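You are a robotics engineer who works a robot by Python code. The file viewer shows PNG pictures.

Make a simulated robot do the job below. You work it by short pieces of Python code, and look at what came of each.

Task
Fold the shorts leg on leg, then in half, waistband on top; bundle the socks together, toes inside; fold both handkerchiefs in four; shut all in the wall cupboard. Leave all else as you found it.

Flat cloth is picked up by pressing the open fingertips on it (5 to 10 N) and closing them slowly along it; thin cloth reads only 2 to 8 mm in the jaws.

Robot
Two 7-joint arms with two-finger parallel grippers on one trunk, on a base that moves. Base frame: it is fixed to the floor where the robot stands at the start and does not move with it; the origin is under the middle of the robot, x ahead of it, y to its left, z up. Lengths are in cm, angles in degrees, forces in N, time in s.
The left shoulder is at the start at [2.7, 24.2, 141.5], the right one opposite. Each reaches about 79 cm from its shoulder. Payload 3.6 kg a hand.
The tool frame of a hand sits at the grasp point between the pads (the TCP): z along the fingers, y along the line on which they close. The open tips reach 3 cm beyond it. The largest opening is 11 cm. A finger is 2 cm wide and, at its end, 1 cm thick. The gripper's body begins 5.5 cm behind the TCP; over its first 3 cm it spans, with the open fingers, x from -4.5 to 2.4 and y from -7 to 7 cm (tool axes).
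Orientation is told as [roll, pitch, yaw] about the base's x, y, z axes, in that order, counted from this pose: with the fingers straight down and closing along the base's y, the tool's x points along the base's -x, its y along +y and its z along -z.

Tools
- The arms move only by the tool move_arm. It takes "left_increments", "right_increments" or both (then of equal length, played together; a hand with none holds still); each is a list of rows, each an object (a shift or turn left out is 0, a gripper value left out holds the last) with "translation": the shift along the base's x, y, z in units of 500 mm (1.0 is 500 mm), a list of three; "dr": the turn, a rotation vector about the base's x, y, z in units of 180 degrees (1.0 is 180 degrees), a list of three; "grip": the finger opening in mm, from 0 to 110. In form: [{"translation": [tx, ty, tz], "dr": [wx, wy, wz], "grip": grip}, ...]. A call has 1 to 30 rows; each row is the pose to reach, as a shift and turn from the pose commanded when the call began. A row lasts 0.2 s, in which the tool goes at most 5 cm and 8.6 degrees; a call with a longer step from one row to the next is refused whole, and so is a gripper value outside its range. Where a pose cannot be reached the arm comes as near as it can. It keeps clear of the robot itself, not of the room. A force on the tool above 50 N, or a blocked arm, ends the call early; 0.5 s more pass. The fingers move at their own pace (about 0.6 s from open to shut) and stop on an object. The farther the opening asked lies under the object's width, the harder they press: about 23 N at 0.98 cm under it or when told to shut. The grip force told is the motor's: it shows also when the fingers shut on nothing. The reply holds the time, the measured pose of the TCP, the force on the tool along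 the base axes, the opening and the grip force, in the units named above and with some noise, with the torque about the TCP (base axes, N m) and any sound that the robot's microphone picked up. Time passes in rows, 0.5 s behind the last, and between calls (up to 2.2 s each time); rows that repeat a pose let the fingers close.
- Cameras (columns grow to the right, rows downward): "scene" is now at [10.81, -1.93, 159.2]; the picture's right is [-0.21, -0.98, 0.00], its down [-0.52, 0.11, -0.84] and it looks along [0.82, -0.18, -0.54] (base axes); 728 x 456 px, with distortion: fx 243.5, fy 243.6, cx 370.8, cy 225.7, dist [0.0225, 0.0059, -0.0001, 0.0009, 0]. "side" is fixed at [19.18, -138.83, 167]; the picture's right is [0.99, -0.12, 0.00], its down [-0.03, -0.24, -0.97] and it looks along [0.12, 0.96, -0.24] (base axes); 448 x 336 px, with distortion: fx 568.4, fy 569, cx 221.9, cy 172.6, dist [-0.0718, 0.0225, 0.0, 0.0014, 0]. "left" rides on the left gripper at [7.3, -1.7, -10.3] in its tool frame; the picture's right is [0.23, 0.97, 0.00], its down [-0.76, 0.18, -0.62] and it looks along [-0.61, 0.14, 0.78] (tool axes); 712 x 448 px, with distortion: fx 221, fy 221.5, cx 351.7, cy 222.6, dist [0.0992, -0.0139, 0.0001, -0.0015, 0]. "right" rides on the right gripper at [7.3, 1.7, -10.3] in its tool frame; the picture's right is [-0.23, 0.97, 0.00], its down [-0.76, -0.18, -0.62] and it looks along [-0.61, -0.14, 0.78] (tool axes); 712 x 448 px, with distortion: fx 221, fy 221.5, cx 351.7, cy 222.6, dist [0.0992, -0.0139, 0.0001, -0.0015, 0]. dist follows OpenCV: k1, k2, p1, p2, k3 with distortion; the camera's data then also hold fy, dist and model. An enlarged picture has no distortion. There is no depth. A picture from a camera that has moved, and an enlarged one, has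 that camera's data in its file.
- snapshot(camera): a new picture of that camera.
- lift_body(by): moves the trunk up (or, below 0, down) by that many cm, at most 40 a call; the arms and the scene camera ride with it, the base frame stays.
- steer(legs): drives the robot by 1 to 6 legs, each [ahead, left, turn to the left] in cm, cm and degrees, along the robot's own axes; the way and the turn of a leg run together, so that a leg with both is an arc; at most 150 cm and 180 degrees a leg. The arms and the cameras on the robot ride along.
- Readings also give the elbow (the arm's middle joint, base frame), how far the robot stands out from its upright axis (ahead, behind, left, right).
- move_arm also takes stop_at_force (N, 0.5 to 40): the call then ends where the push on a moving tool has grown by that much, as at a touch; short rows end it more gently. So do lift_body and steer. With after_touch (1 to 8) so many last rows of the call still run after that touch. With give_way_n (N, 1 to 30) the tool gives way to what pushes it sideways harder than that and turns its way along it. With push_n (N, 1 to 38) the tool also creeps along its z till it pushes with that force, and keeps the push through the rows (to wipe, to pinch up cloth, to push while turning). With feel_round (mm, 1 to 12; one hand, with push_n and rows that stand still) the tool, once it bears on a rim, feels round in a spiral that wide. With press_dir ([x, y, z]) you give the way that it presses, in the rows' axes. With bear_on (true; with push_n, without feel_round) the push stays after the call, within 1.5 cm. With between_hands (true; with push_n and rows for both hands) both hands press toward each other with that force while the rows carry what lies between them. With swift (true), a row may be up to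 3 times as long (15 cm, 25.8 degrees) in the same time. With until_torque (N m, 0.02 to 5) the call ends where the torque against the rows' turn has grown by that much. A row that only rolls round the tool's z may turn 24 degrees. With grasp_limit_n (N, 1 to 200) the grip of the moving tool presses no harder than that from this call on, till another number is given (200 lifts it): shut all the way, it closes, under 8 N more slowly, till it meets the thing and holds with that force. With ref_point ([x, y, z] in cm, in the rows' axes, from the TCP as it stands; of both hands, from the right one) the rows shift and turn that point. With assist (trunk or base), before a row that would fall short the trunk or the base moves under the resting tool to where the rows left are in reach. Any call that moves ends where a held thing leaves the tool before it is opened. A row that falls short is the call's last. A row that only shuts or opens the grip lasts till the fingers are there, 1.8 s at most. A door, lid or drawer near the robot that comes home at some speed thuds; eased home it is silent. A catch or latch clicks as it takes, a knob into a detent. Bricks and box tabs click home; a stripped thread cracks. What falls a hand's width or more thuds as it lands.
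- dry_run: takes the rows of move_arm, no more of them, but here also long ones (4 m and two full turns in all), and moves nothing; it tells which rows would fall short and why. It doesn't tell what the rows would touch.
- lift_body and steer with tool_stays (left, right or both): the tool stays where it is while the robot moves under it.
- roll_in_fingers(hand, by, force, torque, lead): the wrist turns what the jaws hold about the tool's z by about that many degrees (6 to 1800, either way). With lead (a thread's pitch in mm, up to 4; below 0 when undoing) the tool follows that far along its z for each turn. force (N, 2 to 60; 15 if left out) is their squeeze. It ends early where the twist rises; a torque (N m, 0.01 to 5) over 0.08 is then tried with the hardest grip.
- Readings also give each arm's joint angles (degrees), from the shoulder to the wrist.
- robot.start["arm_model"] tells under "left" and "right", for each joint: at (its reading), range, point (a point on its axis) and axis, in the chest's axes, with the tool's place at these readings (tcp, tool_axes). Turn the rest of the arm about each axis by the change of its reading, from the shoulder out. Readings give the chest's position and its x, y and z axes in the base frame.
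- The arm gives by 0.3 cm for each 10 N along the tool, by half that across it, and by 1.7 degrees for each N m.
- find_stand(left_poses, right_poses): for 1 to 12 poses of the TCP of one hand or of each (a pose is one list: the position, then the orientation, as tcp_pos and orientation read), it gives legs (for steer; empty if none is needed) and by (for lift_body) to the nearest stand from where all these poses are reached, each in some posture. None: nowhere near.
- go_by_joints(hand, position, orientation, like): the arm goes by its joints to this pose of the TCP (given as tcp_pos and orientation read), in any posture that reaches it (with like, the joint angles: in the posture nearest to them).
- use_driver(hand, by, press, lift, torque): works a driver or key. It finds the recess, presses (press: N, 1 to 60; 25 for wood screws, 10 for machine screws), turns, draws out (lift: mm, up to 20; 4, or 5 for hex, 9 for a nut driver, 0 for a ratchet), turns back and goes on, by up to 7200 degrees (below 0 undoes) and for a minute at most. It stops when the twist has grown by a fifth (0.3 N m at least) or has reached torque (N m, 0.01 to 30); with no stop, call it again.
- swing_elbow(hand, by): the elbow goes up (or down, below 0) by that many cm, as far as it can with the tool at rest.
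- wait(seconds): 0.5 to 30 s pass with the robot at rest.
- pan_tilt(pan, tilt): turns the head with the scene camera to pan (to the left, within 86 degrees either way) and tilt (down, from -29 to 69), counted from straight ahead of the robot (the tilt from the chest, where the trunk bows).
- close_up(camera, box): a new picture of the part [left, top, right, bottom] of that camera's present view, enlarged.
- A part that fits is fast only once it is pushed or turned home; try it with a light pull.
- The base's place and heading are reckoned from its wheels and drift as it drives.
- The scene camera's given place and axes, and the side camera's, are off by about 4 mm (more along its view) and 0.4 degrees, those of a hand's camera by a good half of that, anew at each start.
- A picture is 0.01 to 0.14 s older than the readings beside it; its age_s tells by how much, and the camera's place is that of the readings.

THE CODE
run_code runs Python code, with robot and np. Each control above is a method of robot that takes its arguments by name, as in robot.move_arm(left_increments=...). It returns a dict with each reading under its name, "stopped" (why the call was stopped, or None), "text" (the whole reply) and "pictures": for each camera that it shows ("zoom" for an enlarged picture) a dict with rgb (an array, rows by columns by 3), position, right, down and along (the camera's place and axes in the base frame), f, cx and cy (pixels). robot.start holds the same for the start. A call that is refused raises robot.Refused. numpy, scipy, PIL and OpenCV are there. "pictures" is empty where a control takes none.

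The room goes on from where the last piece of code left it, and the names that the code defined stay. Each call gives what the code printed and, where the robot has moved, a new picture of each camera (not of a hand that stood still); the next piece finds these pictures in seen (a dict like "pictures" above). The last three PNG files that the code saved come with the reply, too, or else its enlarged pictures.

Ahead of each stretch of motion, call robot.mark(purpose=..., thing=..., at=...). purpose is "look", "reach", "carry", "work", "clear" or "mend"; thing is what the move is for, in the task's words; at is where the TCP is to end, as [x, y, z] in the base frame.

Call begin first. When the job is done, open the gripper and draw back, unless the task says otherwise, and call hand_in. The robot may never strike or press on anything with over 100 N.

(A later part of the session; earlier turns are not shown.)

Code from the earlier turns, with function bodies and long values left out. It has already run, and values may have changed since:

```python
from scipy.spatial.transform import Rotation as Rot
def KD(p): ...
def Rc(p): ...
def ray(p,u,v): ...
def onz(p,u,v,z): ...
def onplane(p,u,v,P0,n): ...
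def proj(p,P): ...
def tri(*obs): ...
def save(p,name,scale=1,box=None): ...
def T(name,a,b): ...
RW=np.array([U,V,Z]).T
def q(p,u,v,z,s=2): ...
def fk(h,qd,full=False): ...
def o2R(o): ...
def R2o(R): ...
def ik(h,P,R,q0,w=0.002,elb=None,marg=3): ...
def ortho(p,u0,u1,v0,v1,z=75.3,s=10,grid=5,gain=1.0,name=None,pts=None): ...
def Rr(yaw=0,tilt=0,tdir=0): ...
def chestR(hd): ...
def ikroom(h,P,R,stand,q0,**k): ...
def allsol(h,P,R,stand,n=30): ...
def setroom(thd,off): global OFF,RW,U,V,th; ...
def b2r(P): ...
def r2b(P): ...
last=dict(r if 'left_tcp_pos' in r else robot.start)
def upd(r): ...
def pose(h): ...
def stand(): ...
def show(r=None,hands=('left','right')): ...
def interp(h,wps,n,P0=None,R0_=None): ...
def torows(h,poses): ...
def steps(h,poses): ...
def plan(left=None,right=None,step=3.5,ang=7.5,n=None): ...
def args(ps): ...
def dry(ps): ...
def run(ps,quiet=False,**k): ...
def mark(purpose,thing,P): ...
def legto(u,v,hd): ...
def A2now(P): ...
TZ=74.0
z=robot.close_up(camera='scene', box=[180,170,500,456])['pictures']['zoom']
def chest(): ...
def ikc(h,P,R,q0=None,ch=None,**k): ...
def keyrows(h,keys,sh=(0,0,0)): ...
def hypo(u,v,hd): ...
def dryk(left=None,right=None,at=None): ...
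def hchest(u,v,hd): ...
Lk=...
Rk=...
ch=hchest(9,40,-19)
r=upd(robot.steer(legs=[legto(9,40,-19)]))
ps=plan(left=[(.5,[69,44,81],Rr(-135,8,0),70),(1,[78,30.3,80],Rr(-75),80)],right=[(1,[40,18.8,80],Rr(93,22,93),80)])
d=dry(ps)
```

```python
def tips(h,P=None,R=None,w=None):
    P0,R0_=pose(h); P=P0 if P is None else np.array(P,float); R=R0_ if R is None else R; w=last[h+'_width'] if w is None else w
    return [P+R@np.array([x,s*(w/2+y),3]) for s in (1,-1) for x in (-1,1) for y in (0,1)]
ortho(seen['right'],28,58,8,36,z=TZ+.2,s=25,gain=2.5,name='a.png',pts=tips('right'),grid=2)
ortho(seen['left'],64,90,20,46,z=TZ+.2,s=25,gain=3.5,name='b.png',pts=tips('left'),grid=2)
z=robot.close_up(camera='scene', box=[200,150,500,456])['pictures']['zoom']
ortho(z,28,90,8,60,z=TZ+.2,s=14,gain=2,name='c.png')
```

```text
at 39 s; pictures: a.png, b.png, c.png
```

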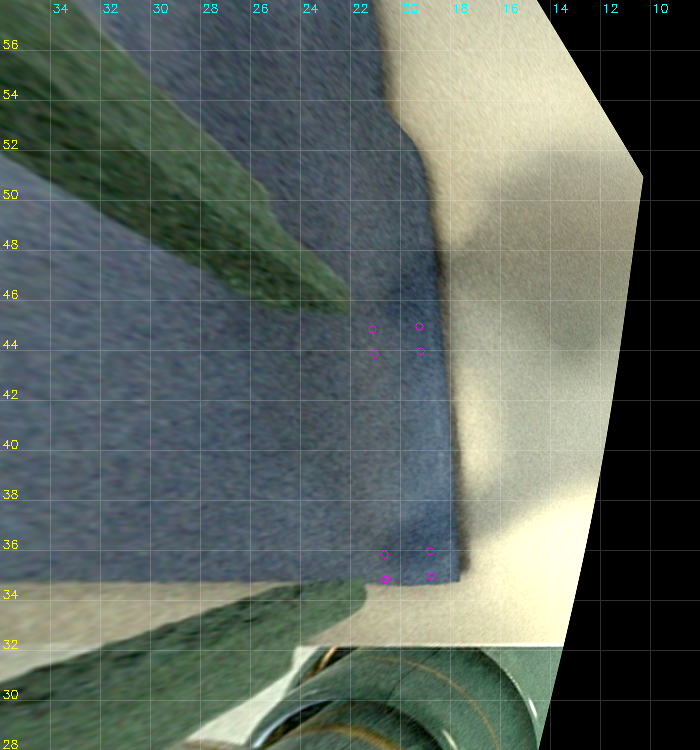

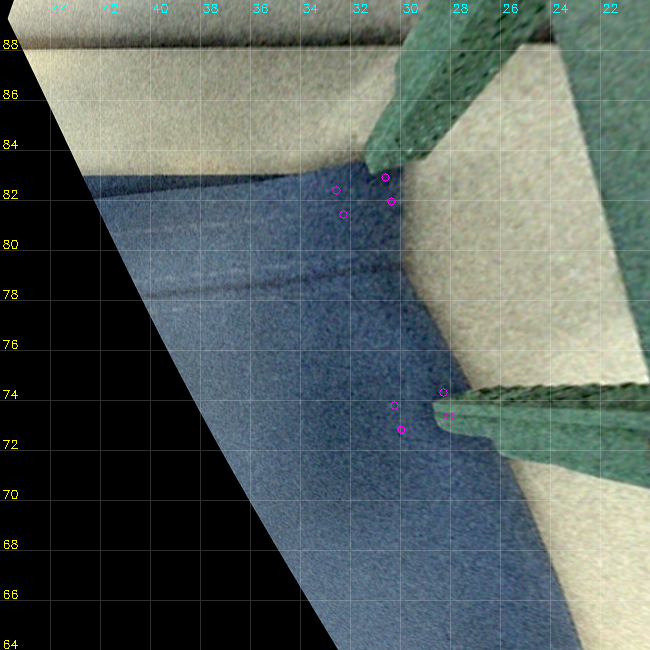

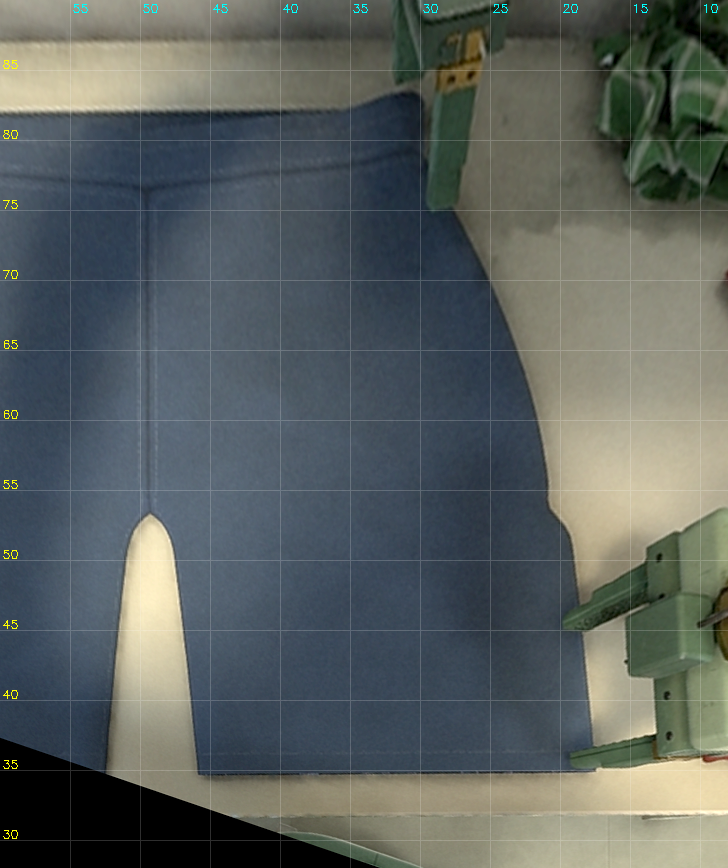

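```python
mark('reach','shorts',[77.9,30.6,77])
ps=plan(left=[(.4,[77.9,30.6,78.6],Rr(-75)),(1,[77.9,30.6,76.2],None)],right=[(.4,[40.5,19.2,78.7],Rr(93,22,93)),(1,[40.5,19.2,76.3],None)],n=6)
r=run(ps,stop_at_force=3)
r=upd(robot.move_arm(left_increments=[{}]*4,right_increments=[{}]*4,push_n=7,press_dir=[0,0,-1])); show(r)
```

```text
STOPPED: stopped in row 6 (left hand): the force on the tool changed by as much as was asked; the commanded pose now lies on the row's line, as far along as the tool got
  > left joints allow a turn about the tool's z of: [180.0, -170.0]
  > right joints allow a turn about the tool's z of: [180.0, -170.0]
  > stopped in row 6 (left hand): the force on the tool changed by as much as was asked; the commanded pose now lies on the row's line, as far along as the tool got
left P [78.02 30.62 77.55] z [ 0.    0.01 -1.  ] y [0.97 0.26 0.  ] w 7.88 gf 0.1 F [-0.26  0.24  1.7 ] 
   q [96.2, 11.2, -82.2, 46.5, 111.2, -105.1, 12.0] elb [58.71 52.05 98.91]
right P [40.48 19.23 77.56] z [-0.02  0.37 -0.93] y [-1.   -0.05  0.  ] w 8.01 gf 0.1 F [ 0.12 -0.49 -0.2 ] 
   q [98.4, 45.6, -101.3, 133.1, 102.8, -72.4, -5.4] elb [ 28.61 -13.67 100.29]
stand [  9.01  39.94 -19.   105.01] t 40.5
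  > left joints allow a turn about the tool's z of: [180.0, -170.0]
  > right joints allow a turn about the tool's z of: [180.0, -170.0]
left P [77.98 30.67 77.47] z [ 0.01 -0.   -1.  ] y [0.97 0.26 0.01] w 7.91 gf 0.2 F [1.43 0.04 7.2 ] 
   q [95.8, 11.7, -82.1, 47.4, 110.6, -104.2, 12.0] elb [58.74 52.39 98.78]
right P [40.42 19.23 77.07] z [-0.02  0.37 -0.93] y [-1.   -0.05  0.  ] w 8.01 gf 0.1 F [ 0.04 -1.02  7.7 ] 
   q [97.6, 45.6, -101.5, 132.7, 101.9, -72.0, -5.8] elb [ 28.59 -13.55  99.91]
stand [  9.01  39.94 -19.   105.07] t 41.6
at 42 s; pictures: scene, right, left, side
```

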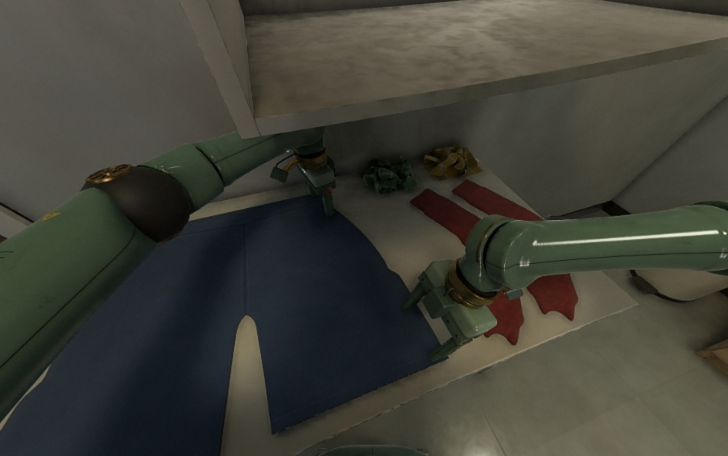

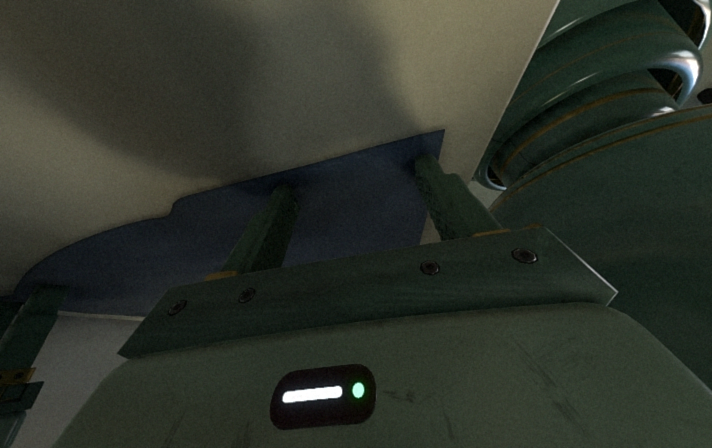

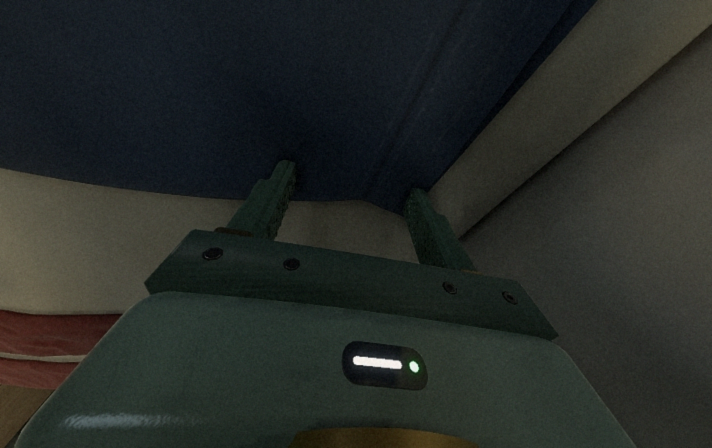

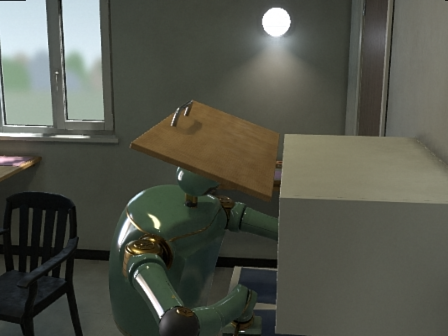

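```python
def pinch(sh,n=10,push=7,wend=0,hold=2,**k):
    """sh: {hand: shift vector (room) during closing}"""
    a={}
    for h,d in sh.items():
        w0=last[h+'_width']*10; rows=[]
        for i in range(1,n+1):
            t=i/n; g=w0*(1-t)
            if g<12: g=wend
            rows.append({'translation':(RW@np.array(d,float)*t/50).tolist(),'grip':float(g)})
        rows+= [rows[-1]]*hold
        a[h+'_increments']=rows
    r=upd(robot.move_arm(**a,push_n=push,press_dir=[0,0,-1],**k)); show(r,tuple(sh)); return r
mark('work','shorts',[74.3,29.7,77.4])
r=pinch({'left':-3.7*np.array([.966,.259,0]),'right':3.7*np.array([1,.05,0])})
```

```text
> left joints allow a turn about the tool's z of: [190.0, -170.0]
  > right joints allow a turn about the tool's z of: [210.0, -170.0]
left P [74.38 29.74 77.49] z [ 0.01 -0.   -1.  ] y [0.97 0.26 0.01] w 0.98 gf 22.8 F [1.82 0.13 7.8 ] 
   q [95.4, 15.2, -83.6, 60.5, 111.5, -105.4, 21.8] elb [59.03 54.2  98.48]
right P [44.02 19.45 77.02] z [-0.02  0.38 -0.93] y [-1.   -0.05  0.  ] w 0.63 gf 11.5 F [-1.65  0.42  5.7 ] 
   q [97.9, 41.7, -99.9, 124.8, 106.7, -72.5, -10.6] elb [ 30.47 -12.49  99.89]
stand [  9.01  39.94 -19.   105.05] t 44.2
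at 44 s; pictures: scene, right, left, side
```

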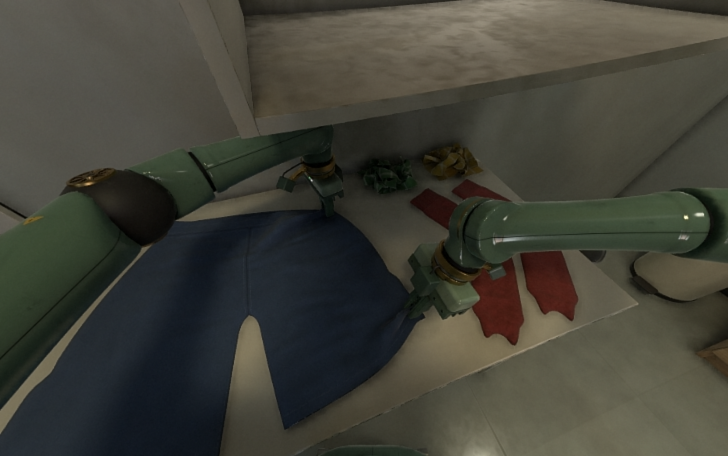

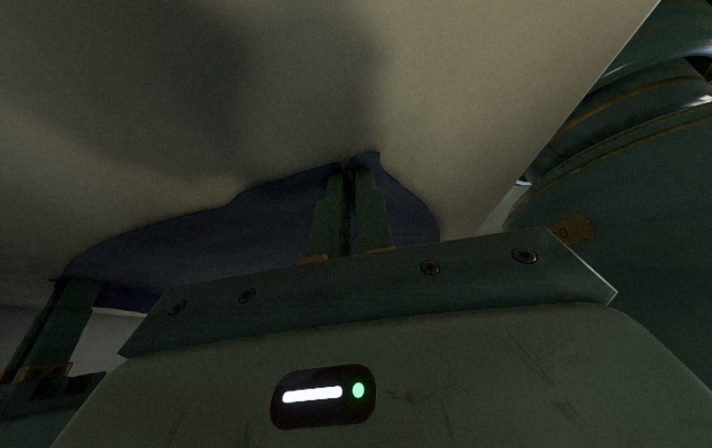

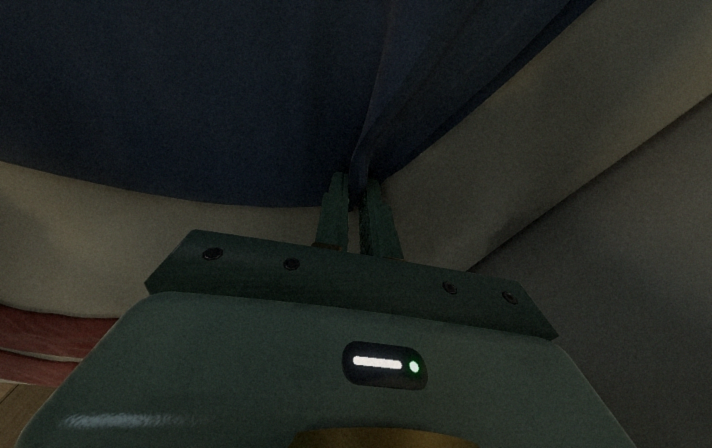

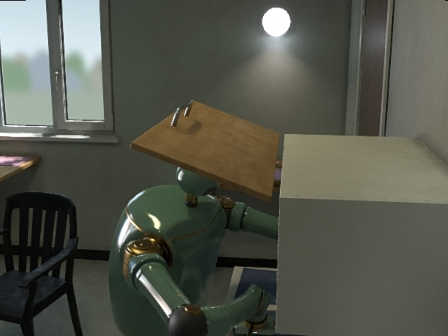

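```python
p=robot.snapshot(camera='scene')['pictures']['scene']
ortho(p,28,90,8,85,z=TZ+.2,s=12,gain=2,name='a.png')
def bright(p,name,g=2.5,scale=1,box=None):
    im=np.asarray(p['rgb']).astype(float)/255; im=(255*np.clip(im*g,0,1)**.8).astype(np.uint8); save(im,name,scale,box)
z=robot.close_up(camera='right', box=[250,110,470,250])['pictures']['zoom']; bright(z,'b.png',3)
z=robot.close_up(camera='left', box=[250,90,470,230])['pictures']['zoom']; bright(z,'c.png',4)
```

```text
at 44 s; pictures: a.png, b.png, c.png
```

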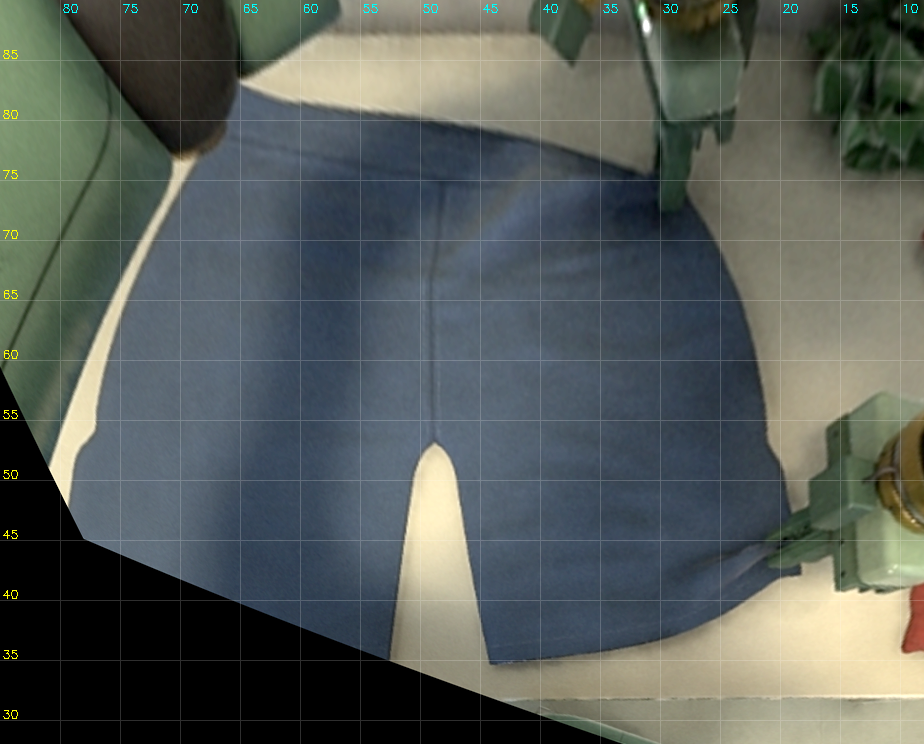

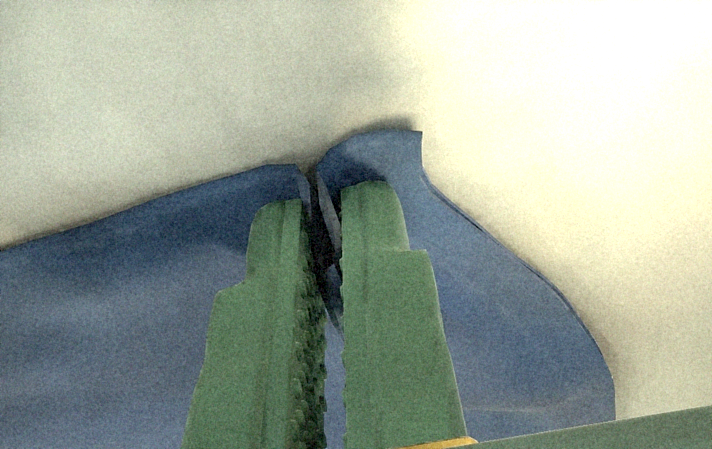

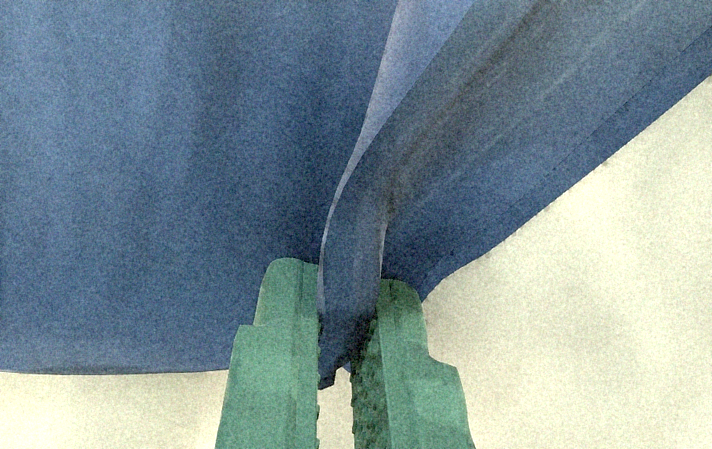

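```python
mark('work','shorts',[74.5,64.5,83])
ps=plan(left=[(.2,[74.3,34,81],Rr(-80,15,-90)),(.45,[74.3,42.5,86],Rr(-88,27,-90)),(.72,[74.3,53,88],Rr(-95,36,-90)),(1,[74.5,64,83.5],Rr(-100,42,-95))],
        right=[(.2,[43.6,25,82],Rr(92,24,90)),(.45,[43.6,34.5,83],Rr(90,26,90)),(.72,[45.5,44,84],Rr(90,28,90)),(1,[49,53,85.5],Rr(90,28,90))],step=2.6)
d=dry(ps)
if 'every row' in d['text']: run(ps)
```

```text
DRY 19 every row is in reach
  > left joints allow a turn about the tool's z of: [160.0, -240.0]
  > right joints allow a turn about the tool's z of: [170.0, -190.0]
left P [74.45 64.01 83.18] z [-0.06 -0.66 -0.74] y [ 0.99 -0.15  0.05] w 0.91 gf 21.5 F [ 0.18 -1.19  0.  ] 
   q [67.5, 72.9, -50.6, 76.8, 149.4, -95.7, -56.3] elb [47.45 83.3  98.72]
right P [49.2  52.98 85.33] z [ 0.    0.47 -0.88] y [-1. -0. -0.] w 0.59 gf 11.6 F [-0.34 -0.29 -0.3 ] 
   q [104.2, -17.9, -91.9, 87.0, 109.1, -71.9, 15.2] elb [ 44.2   15.53 102.9 ]
stand [  9.01  39.94 -19.   105.04] t 48.5
at 49 s; pictures: scene, right, left, side
```

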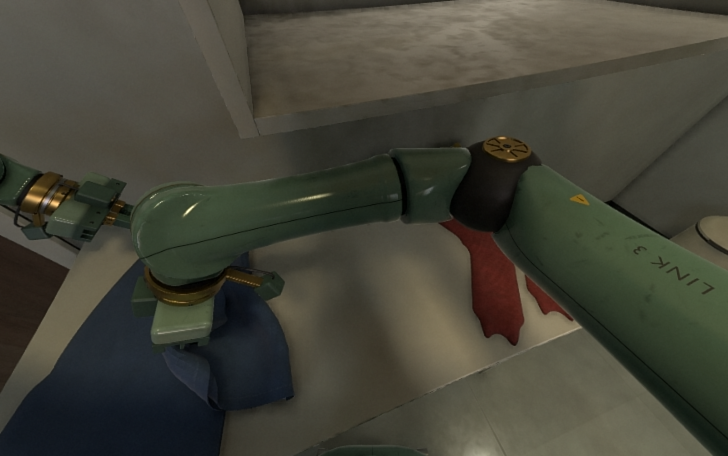

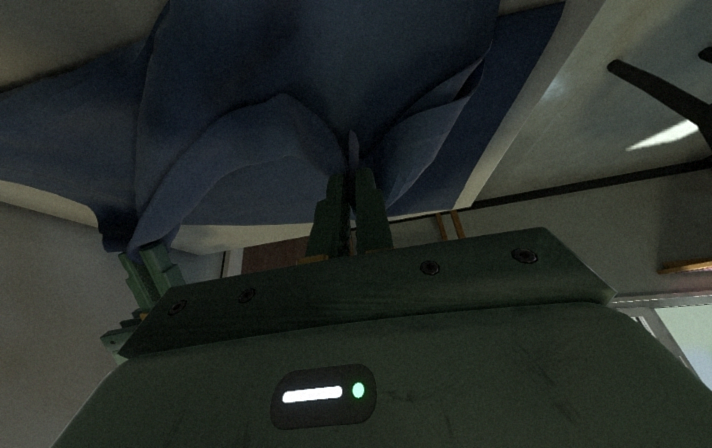

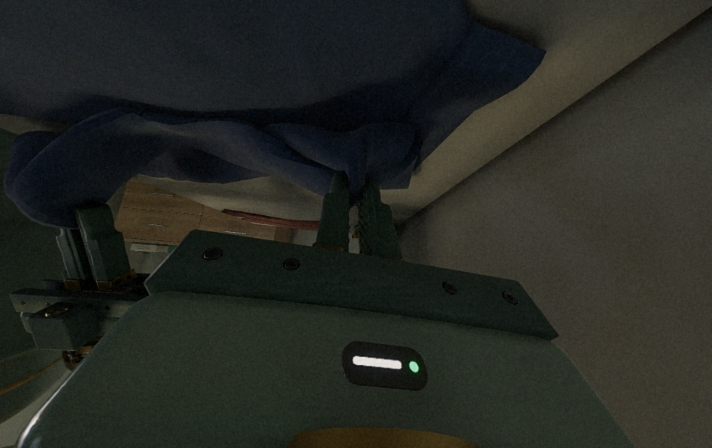

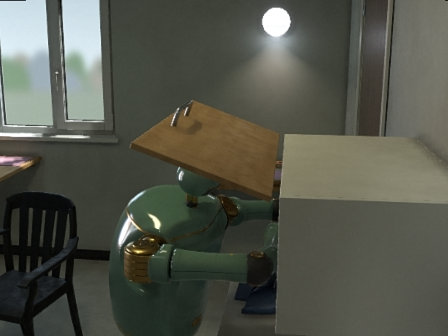

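```python
z=robot.close_up(camera='right', box=[60,0,580,300])['pictures']['zoom']; bright(z,'a.png',2.6,1.6)
z=robot.close_up(camera='left', box=[0,0,560,300])['pictures']['zoom']; bright(z,'b.png',3.5,1.6)
z=robot.close_up(camera='scene', box=[0,170,400,456])['pictures']['zoom']; bright(z,'c.png',2.5,1.6)
```

```text
at 49 s; pictures: a.png, b.png, c.png
```

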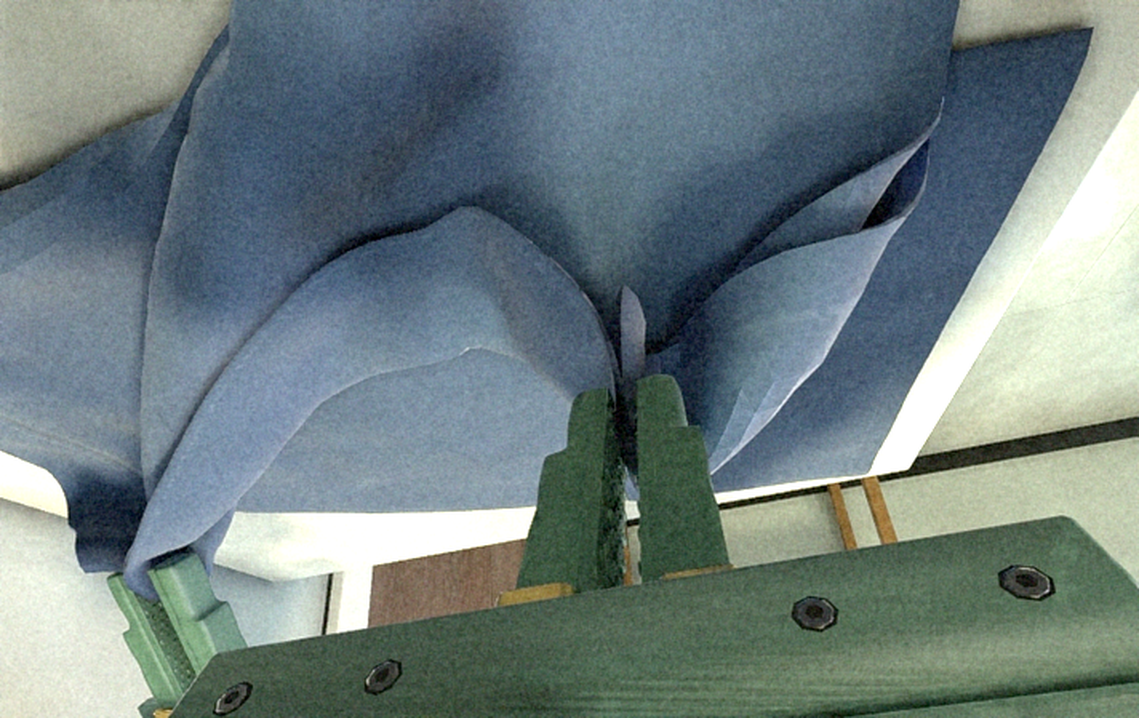

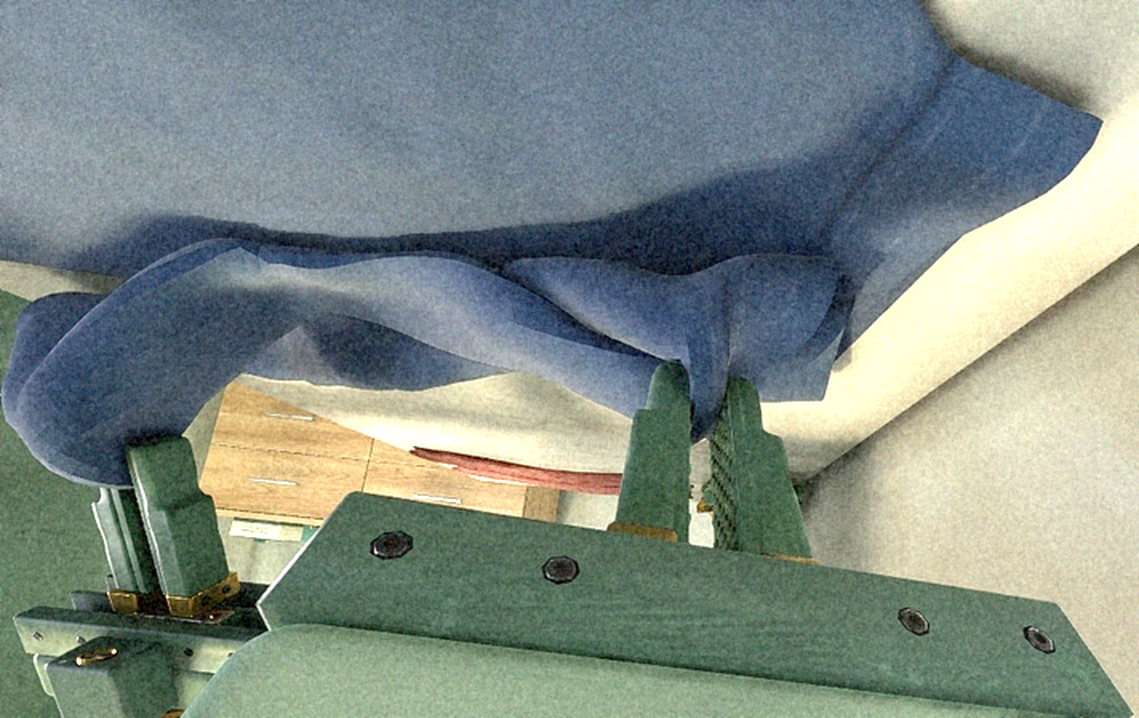

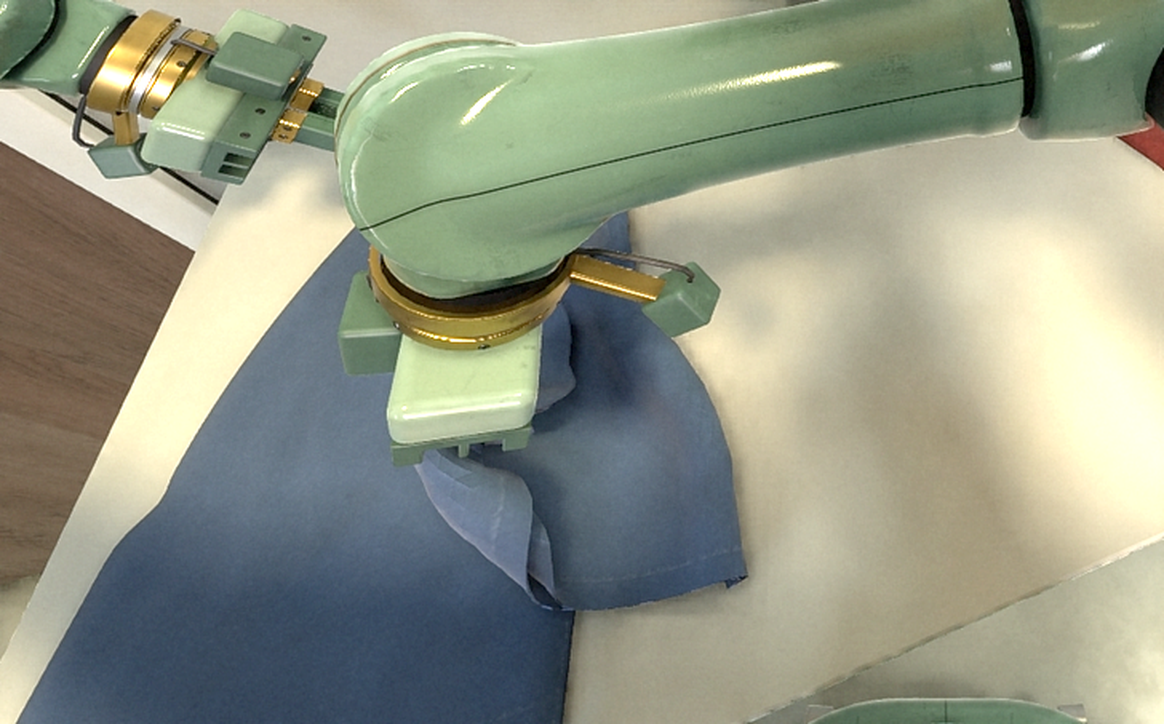

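```python
PL,RL=pose('left');PR,RR=pose('right')
for B in [(7.5,72,0),(7.5,68,0)]:
    ch=hchest(*B)
    Lk=[([73,62,85],Rr(-85,48,-82)),([73.5,58,89],Rr(-88,55,-85)),([74,64,84],Rr(-92,55,-88)),([74.3,68,79.5],Rr(-95,52,-90))]
    Rk=[(PR,RR),([46,54,97],Rr(90,35,-90)),([45,60,96],Rr(90,45,-90)),([45,64,92],Rr(90,45,-90))]
    dryk(Lk,Rk,B)
    for h,K in (('left',[(PL,RL)]+Lk),('right',Rk+[([44,78,80],Rr(90,45,-90))])):
        qq=np.array(last[h+'_joint angles'])
        for P,R in K:
            qq,e,pts=ikc(h,P,R,qq,ch);print(h,np.round(P),qq.round(),round(e,1),'elb',pts[3].round(),'wr',pts[5].round())
```

```text
(7.5, 72, 0) right hand would fall short: row 3, 4 (row 3: joint 5 at its end (1 is at the shoulder); short by 2.0 cm and 3.0 degrees; another posture of the arm reaches the last pose; with assist the robot looks for a place from which the rows are in reach)
left [74. 64. 83.] [ 95.  -6. -69.  29. 128. -85. -49.] 0.0 elb [50. 90. 99.] wr [76. 77. 97.]
left [73 62 85] [ 91.   4. -72.  57. 114. -64. -26.] 0.0 elb [50. 96. 97.] wr [71. 76. 98.]
left [74. 58. 89.] [ 92.  -3. -67.  48. 120. -66. -34.] 0.0 elb [50. 92. 98.] wr [ 72.  74. 100.]
left [74 64 84] [ 86.   4. -64.  50. 123. -70. -45.] 0.0 elb [50. 96. 95.] wr [73. 80. 95.]
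left [74. 68. 80.] [ 84.   6. -64.  46. 125. -74. -52.] 0.0 elb [49. 97. 93.] wr [74. 83. 91.]
right [49. 53. 85.] [102.  70. -90. 133. 120. -75. -10.] 0.0 elb [ 33.  20. 103.] wr [ 49.  44. 102.]
right [46 54 97] [ 158.   19. -123.  127.  159. -111.   30.] 0.0 elb [ 40.  40. 127.] wr [ 46.  65. 113.]
right [45 60 96] [ 159.   -1. -125.  121.  161. -105.   30.] 2.4 elb [ 41.  51. 128.] wr [ 45.  72. 108.]
right [45 64 92] [ 148.   -7. -122.  114.  161. -109.   39.] 1.7 elb [ 44.  54. 123.] wr [ 45.  76. 105.]
right [44 78 80] [ 105.  -20. -108.   84.  161. -150.   76.] 2.6 elb [ 48.  61. 102.] wr [44. 89. 94.]
(7.5, 68, 0) right hand would fall short: row 3, 4 (row 3: joint 5 at its end (1 is at the shoulder); short by 4.8 cm and 8.0 degrees; another posture of the arm reaches the last pose; with assist the robot looks for a place from which the rows are in reach)
left [74. 64. 83.] [ 93.   2. -68.  40. 127. -86. -45.] 0.0 elb [50. 91. 98.] wr [76. 77. 97.]
left [73 62 85] [ 89.  11. -70.  64. 115. -67. -26.] 0.0 elb [50. 96. 96.] wr [71. 76. 98.]
left [74. 58. 89.] [ 90.   4. -65.  56. 119. -68. -32.] 0.0 elb [50. 92. 97.] wr [ 72.  74. 100.]
left [74 64 84] [ 85.  10. -62.  55. 124. -73. -44.] 0.0 elb [49. 95. 94.] wr [73. 80. 95.]
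left [74. 68. 80.] [ 82.  12. -61.  51. 126. -77. -51.] 0.0 elb [49. 96. 92.] wr [74. 83. 91.]
right [49. 53. 85.] [103.  62. -90. 133. 116. -73.  -1.] 0.0 elb [ 37.  18. 103.] wr [ 49.  44. 102.]
right [46 54 97] [ 160.    9. -124.  122.  161. -105.   26.] 0.4 elb [ 40.  41. 128.] wr [ 46.  65. 112.]
right [45 60 96] [ 154.   -4. -121.  116.  161. -108.   35.] 3.9 elb [ 42.  49. 126.] wr [ 44.  71. 108.]
right [45 64 92] [ 144.  -10. -118.  109.  161. -113.   43.] 3.2 elb [ 45.  52. 122.] wr [ 44.  76. 104.]
right [44 78 80] [ 100.  -20. -103.   81.  161. -156.   81.] 5.5 elb [ 48.  57. 100.] wr [45. 86. 94.]
at 49 s; pictures: scene, side
```

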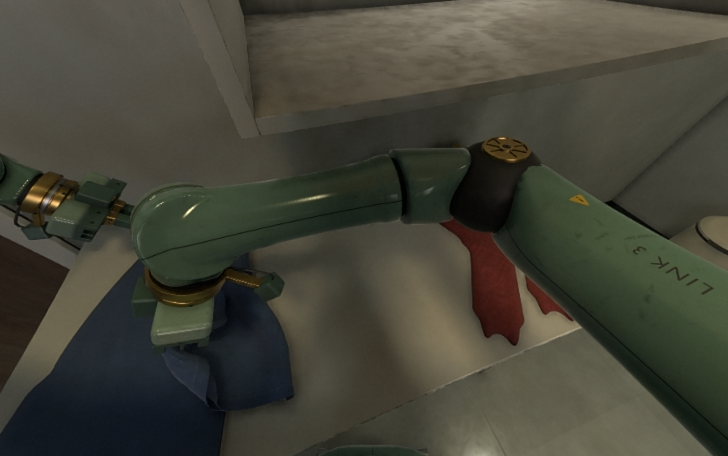

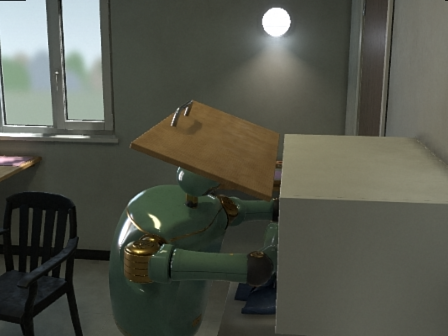

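```python
show()
for B in [(7.5,76,0),(7,78,-4)]:
    ch=hchest(*B)
    Lk=[([72.5,62,85],Rr(-85,50,-82)),([73,60,88],Rr(-88,62,-85)),([73.8,65,84],Rr(-92,60,-88)),([74.3,68,79.5],Rr(-95,52,-90))]
    Rk=[(PR,RR),([46,56,94],Rr(90,22,-90)),([45,62,94],Rr(90,32,-90)),([45,66,91],Rr(90,34,-90))]
    dryk(Lk,Rk,B)
    dryk(None,Rk+[([44.5,73,86],Rr(88,34,-90)),([44,79,79],Rr(87,32,-90))],B)
    for h,K in (('left',[(PL,RL)]+Lk),('right',Rk+[([44,79,79],Rr(87,32,-90))])):
        qq=np.array(last[h+'_joint angles'])
        for P,R in K:
            qq,e,pts=ikc(h,P,R,qq,ch);print(h,np.round(P),qq.round(),round(e,1),'elb',pts[3].round(),'wr',pts[5].round())
```

```text
left P [74.45 64.01 83.18] z [-0.06 -0.66 -0.74] y [ 0.99 -0.15  0.05] w 0.91 gf 21.5 F [ 0.18 -1.19  0.  ] 
   q [67.5, 72.9, -50.6, 76.8, 149.4, -95.7, -56.3] elb [47.45 83.3  98.72]
right P [49.2  52.98 85.33] z [ 0.    0.47 -0.88] y [-1. -0. -0.] w 0.59 gf 11.6 F [-0.34 -0.29 -0.3 ] 
   q [104.2, -17.9, -91.9, 87.0, 109.1, -71.9, 15.2] elb [ 44.2   15.53 102.9 ]
stand [  9.01  39.94 -19.   105.04] t 48.5
(7.5, 76, 0) every row is in reach
(7.5, 76, 0) every row is in reach
left [74. 64. 83.] [ 98. -18. -73.  11. 133. -84. -56.] 0.6 elb [ 49.  88. 101.] wr [75. 77. 97.]
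left [72. 62. 85.] [ 91.  -1. -73.  52. 114. -61. -28.] 0.0 elb [50. 97. 97.] wr [70. 76. 97.]
left [73 60 88] [ 88.  -4. -64.  47. 120. -59. -42.] 0.0 elb [50. 96. 96.] wr [72. 77. 97.]
left [74. 65. 84.] [ 85.  -0. -62.  45. 124. -67. -50.] 0.0 elb [49. 98. 94.] wr [73. 81. 93.]
left [74. 68. 80.] [ 85.  -1. -64.  38. 124. -73. -54.] 0.0 elb [49. 97. 94.] wr [74. 83. 91.]
right [49. 53. 85.] [102.  77. -90. 131. 125. -77. -18.] 0.0 elb [ 30.  22. 104.] wr [ 49.  44. 102.]
right [46 56 94] [ 149.   35. -118.  134.  148. -108.   30.] 0.0 elb [ 41.  36. 122.] wr [ 46.  63. 112.]
right [45 62 94] [ 150.   14. -118.  126.  156. -108.   37.] 0.0 elb [ 44.  47. 125.] wr [ 45.  72. 110.]
right [45 66 91] [ 145.    4. -118.  120.  155. -106.   40.] 0.0 elb [ 46.  52. 123.] wr [ 45.  77. 107.]
right [44 79 79] [ 123.  -20. -120.   94.  146. -104.   48.] 0.0 elb [ 48.  65. 111.] wr [44. 89. 95.]
(7, 78, -4) every row is in reach
(7, 78, -4) every row is in reach
left [74. 64. 83.] [ 98. -15. -69.  13. 129. -83. -54.] 0.1 elb [ 50.  89. 101.] wr [76. 77. 97.]
left [72. 62. 85.] [ 92.   3. -75.  55. 113. -58. -25.] 0.0 elb [51. 98. 97.] wr [70. 76. 97.]
left [73 60 88] [ 88.   0. -66.  51. 119. -56. -39.] 0.0 elb [51. 97. 96.] wr [72. 77. 97.]
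left [74. 65. 84.] [ 85.   4. -63.  50. 124. -63. -48.] 0.0 elb [50. 99. 94.] wr [73. 81. 93.]
left [74. 68. 80.] [ 85.   4. -66.  44. 123. -69. -51.] 0.0 elb [50. 99. 94.] wr [74. 83. 91.]
right [49. 53. 85.] [101.  71. -88. 125. 128. -79. -22.] 0.0 elb [ 29.  24. 103.] wr [ 49.  44. 102.]
right [46 56 94] [ 147.   33. -117.  130.  146. -109.   26.] 0.0 elb [ 39.  37. 121.] wr [ 46.  63. 112.]
right [45 62 94] [ 149.   13. -117.  124.  154. -110.   33.] 0.0 elb [ 41.  47. 124.] wr [ 45.  72. 110.]
right [45 66 91] [ 144.    3. -117.  118.  153. -108.   37.] 0.0 elb [ 44.  52. 122.] wr [ 45.  77. 107.]
right [44 79 79] [ 121.  -20. -118.   94.  144. -108.   48.] 0.0 elb [ 47.  64. 110.] wr [44. 89. 95.]
at 49 s; pictures: scene, side
```

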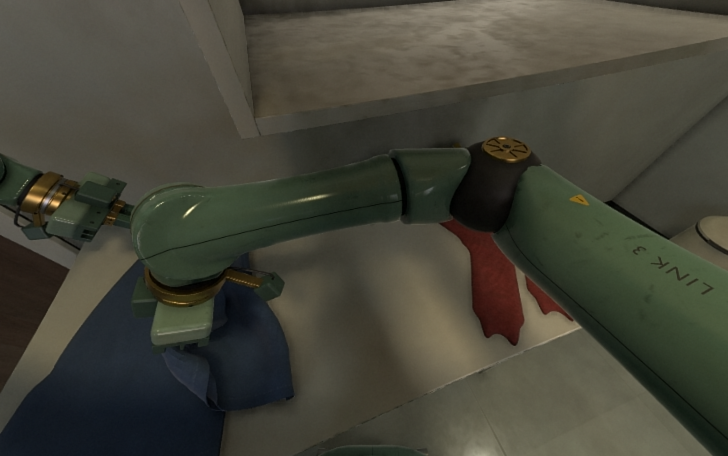

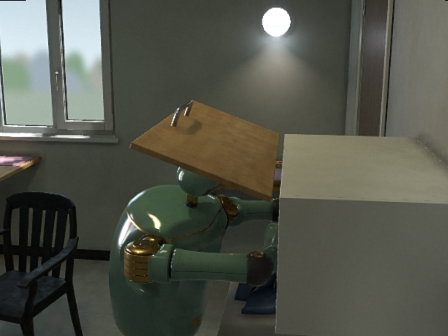

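```python
mark('work','shorts',[72.5,62,85])
run(plan(left=[(1,[72.5,62,85],Rr(-87,50,-82))],step=2,ang=5))
l1=legto(6.8,52,-3); l2=[0.2-25*np.sin(np.radians(3)),25.0,0]
print(l1,l2)
r=upd(robot.steer(legs=[l1,[float(x) for x in l2]],tool_stays='both')); show(r)
```

```text
> left joints allow a turn about the tool's z of: [110.0, -230.0]
left P [72.57 62.   84.99] z [ 0.1  -0.76 -0.64] y [0.99 0.08 0.07] w 0.91 gf 21.6 F [ 0.38 -0.73  0.3 ] 
   q [57.9, 83.1, -48.5, 91.9, 151.4, -70.2, -58.4] elb [ 43.64  86.28 101.31]
stand [  9.01  39.94 -19.   105.03] t 50.1
[-4.486697424016991, 11.454836518242608, 16.0] [np.float64(-1.108398906073596), 25.0, 0]
left P [72.71 62.19 84.9 ] z [ 0.11 -0.76 -0.64] y [0.99 0.09 0.07] w 0.91 gf 21.0 F [ 0.73 -0.03 -0.1 ] 
   q [88.6, 1.1, -68.0, 54.7, 108.3, -62.6, -27.0] elb [50.41 97.49 95.61]
right P [49.38 53.19 85.21] z [ 0.    0.47 -0.88] y [-1.   -0.   -0.01] w 0.59 gf 11.1 F [ 0.68 -0.25 -0.1 ] 
   q [101.0, 72.1, -88.1, 127.0, 126.2, -78.1, -20.1] elb [ 29.24  23.33 103.28]
stand [  6.96  77.46  -2.6  105.07] t 58.3
at 58 s; pictures: scene, left, side
```

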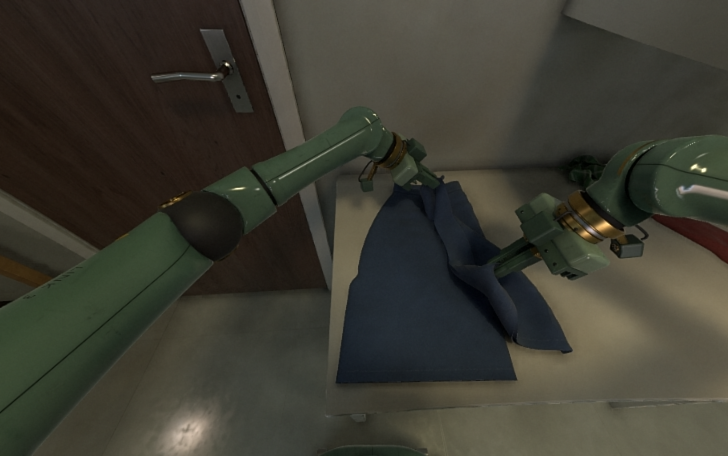

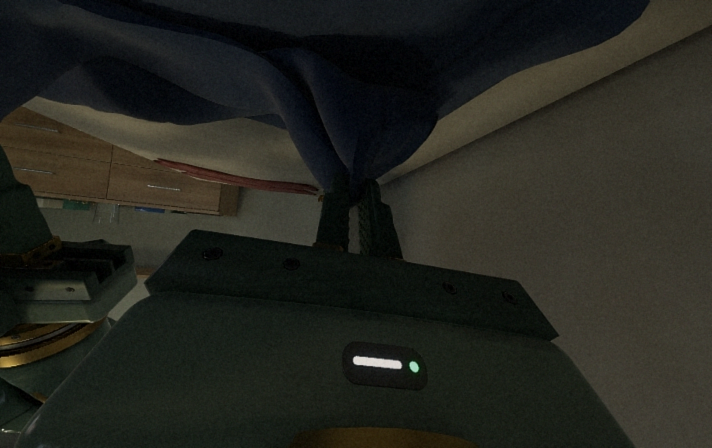

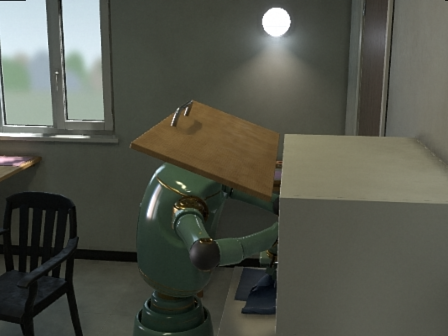

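```python
mark('work','shorts',[44,62,95])
ps=plan(left=[(1,[73.8,60,88],Rr(-90,63,-86))],right=[(.5,[47,55.5,88.5],Rr(90,8,-90)),(1,[44,61,95],Rr(90,32,-90))],step=2.5,ang=6)
d=dry(ps)
if 'every row' in d['text']: 
    run(ps)
    z=robot.close_up(camera='scene', box=[250,130,650,420])['pictures']['zoom']; bright(z,'c.png',2.5,1.6)
```

```text
DRY 15 every row is in reach
  > left joints allow a turn about the tool's z of: [130.0, -230.0]
  > right joints allow a turn about the tool's z of: [160.0, -220.0]
left P [73.75 59.9  88.03] z [ 0.06 -0.89 -0.45] y [1.   0.04 0.06] w 0.91 gf 21.6 F [ 0.43 -0.51  0.6 ] 
   q [86.5, -4.4, -57.1, 44.4, 117.0, -62.9, -44.1] elb [49.82 94.77 95.12]
right P [43.99 60.94 94.97] z [ 0.   -0.53 -0.85] y [-1.  0. -0.] w 0.59 gf 11.1 F [ 0.48 -0.71 -0.9 ] 
   q [144.0, 18.5, -110.0, 126.7, 158.9, -120.2, 44.7] elb [ 42.92  44.23 122.  ]
stand [  6.95  77.45  -2.6  105.08] t 61.9
at 62 s; pictures: scene, right, left, side, c.png
```

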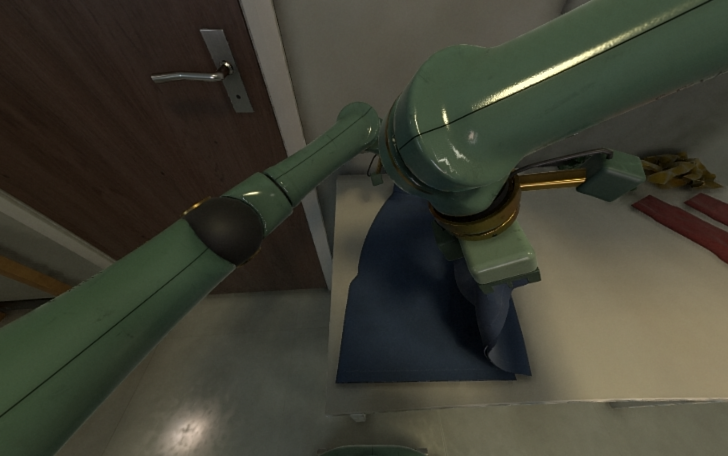

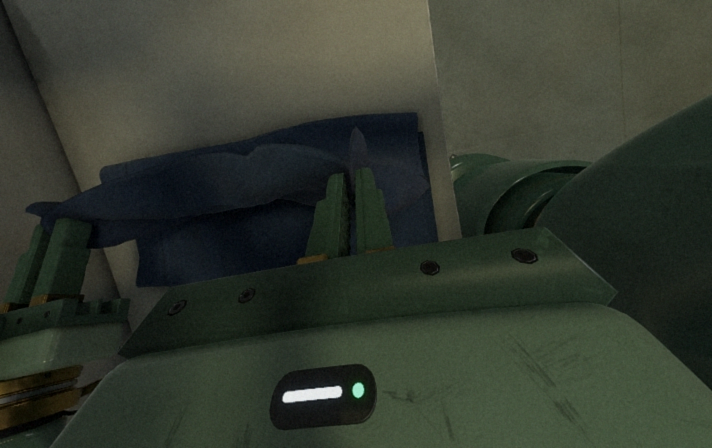

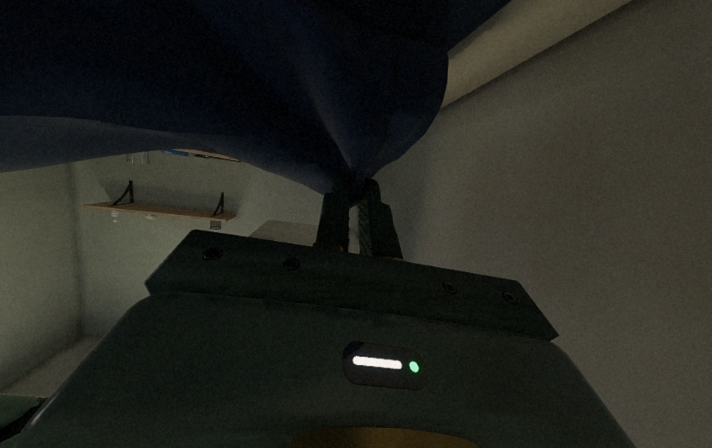

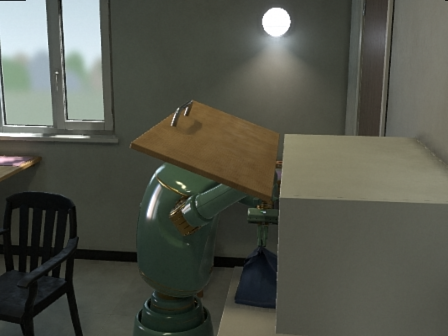

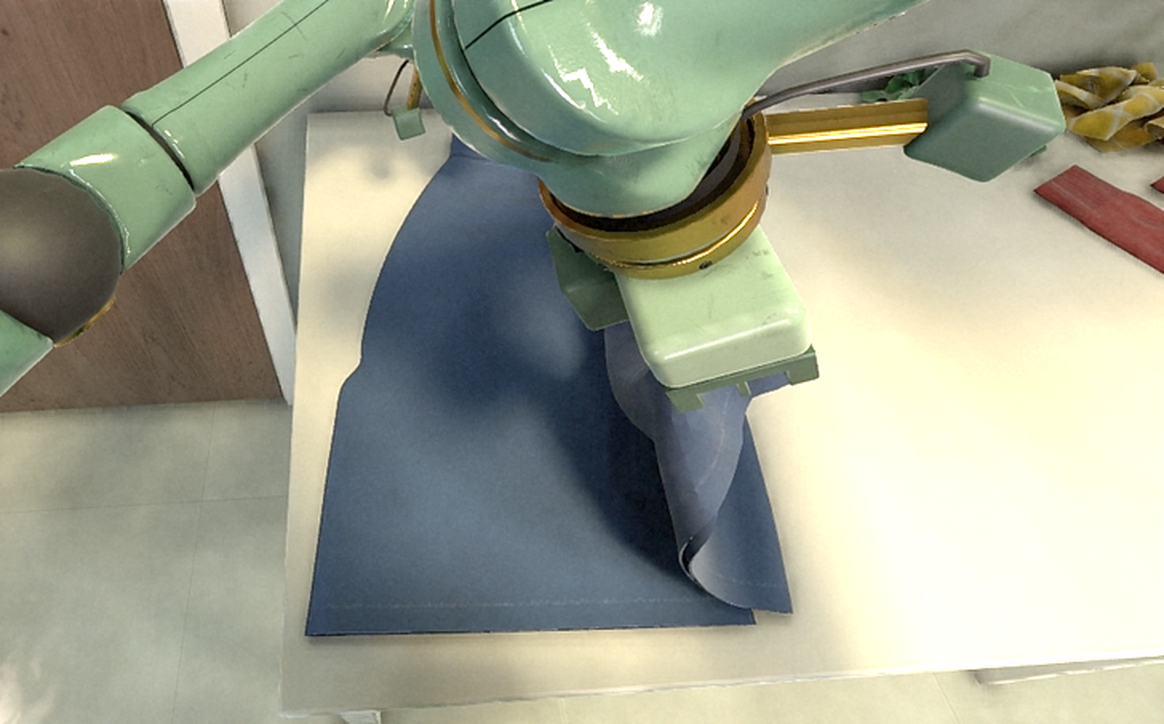

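```python
z=robot.close_up(camera='right', box=[10,80,470,310])['pictures']['zoom']; bright(z,'a.png',3,1.8)
z=robot.close_up(camera='side', box=[210,200,320,336])['pictures']['zoom']; bright(z,'b.png',3,1.5)
z=robot.close_up(camera='scene', box=[300,150,600,430])['pictures']['zoom']
ortho(z,28,90,40,88,z=TZ+.2,s=14,gain=2,name='c.png')
```

```text
at 63 s; pictures: a.png, b.png, c.png
```

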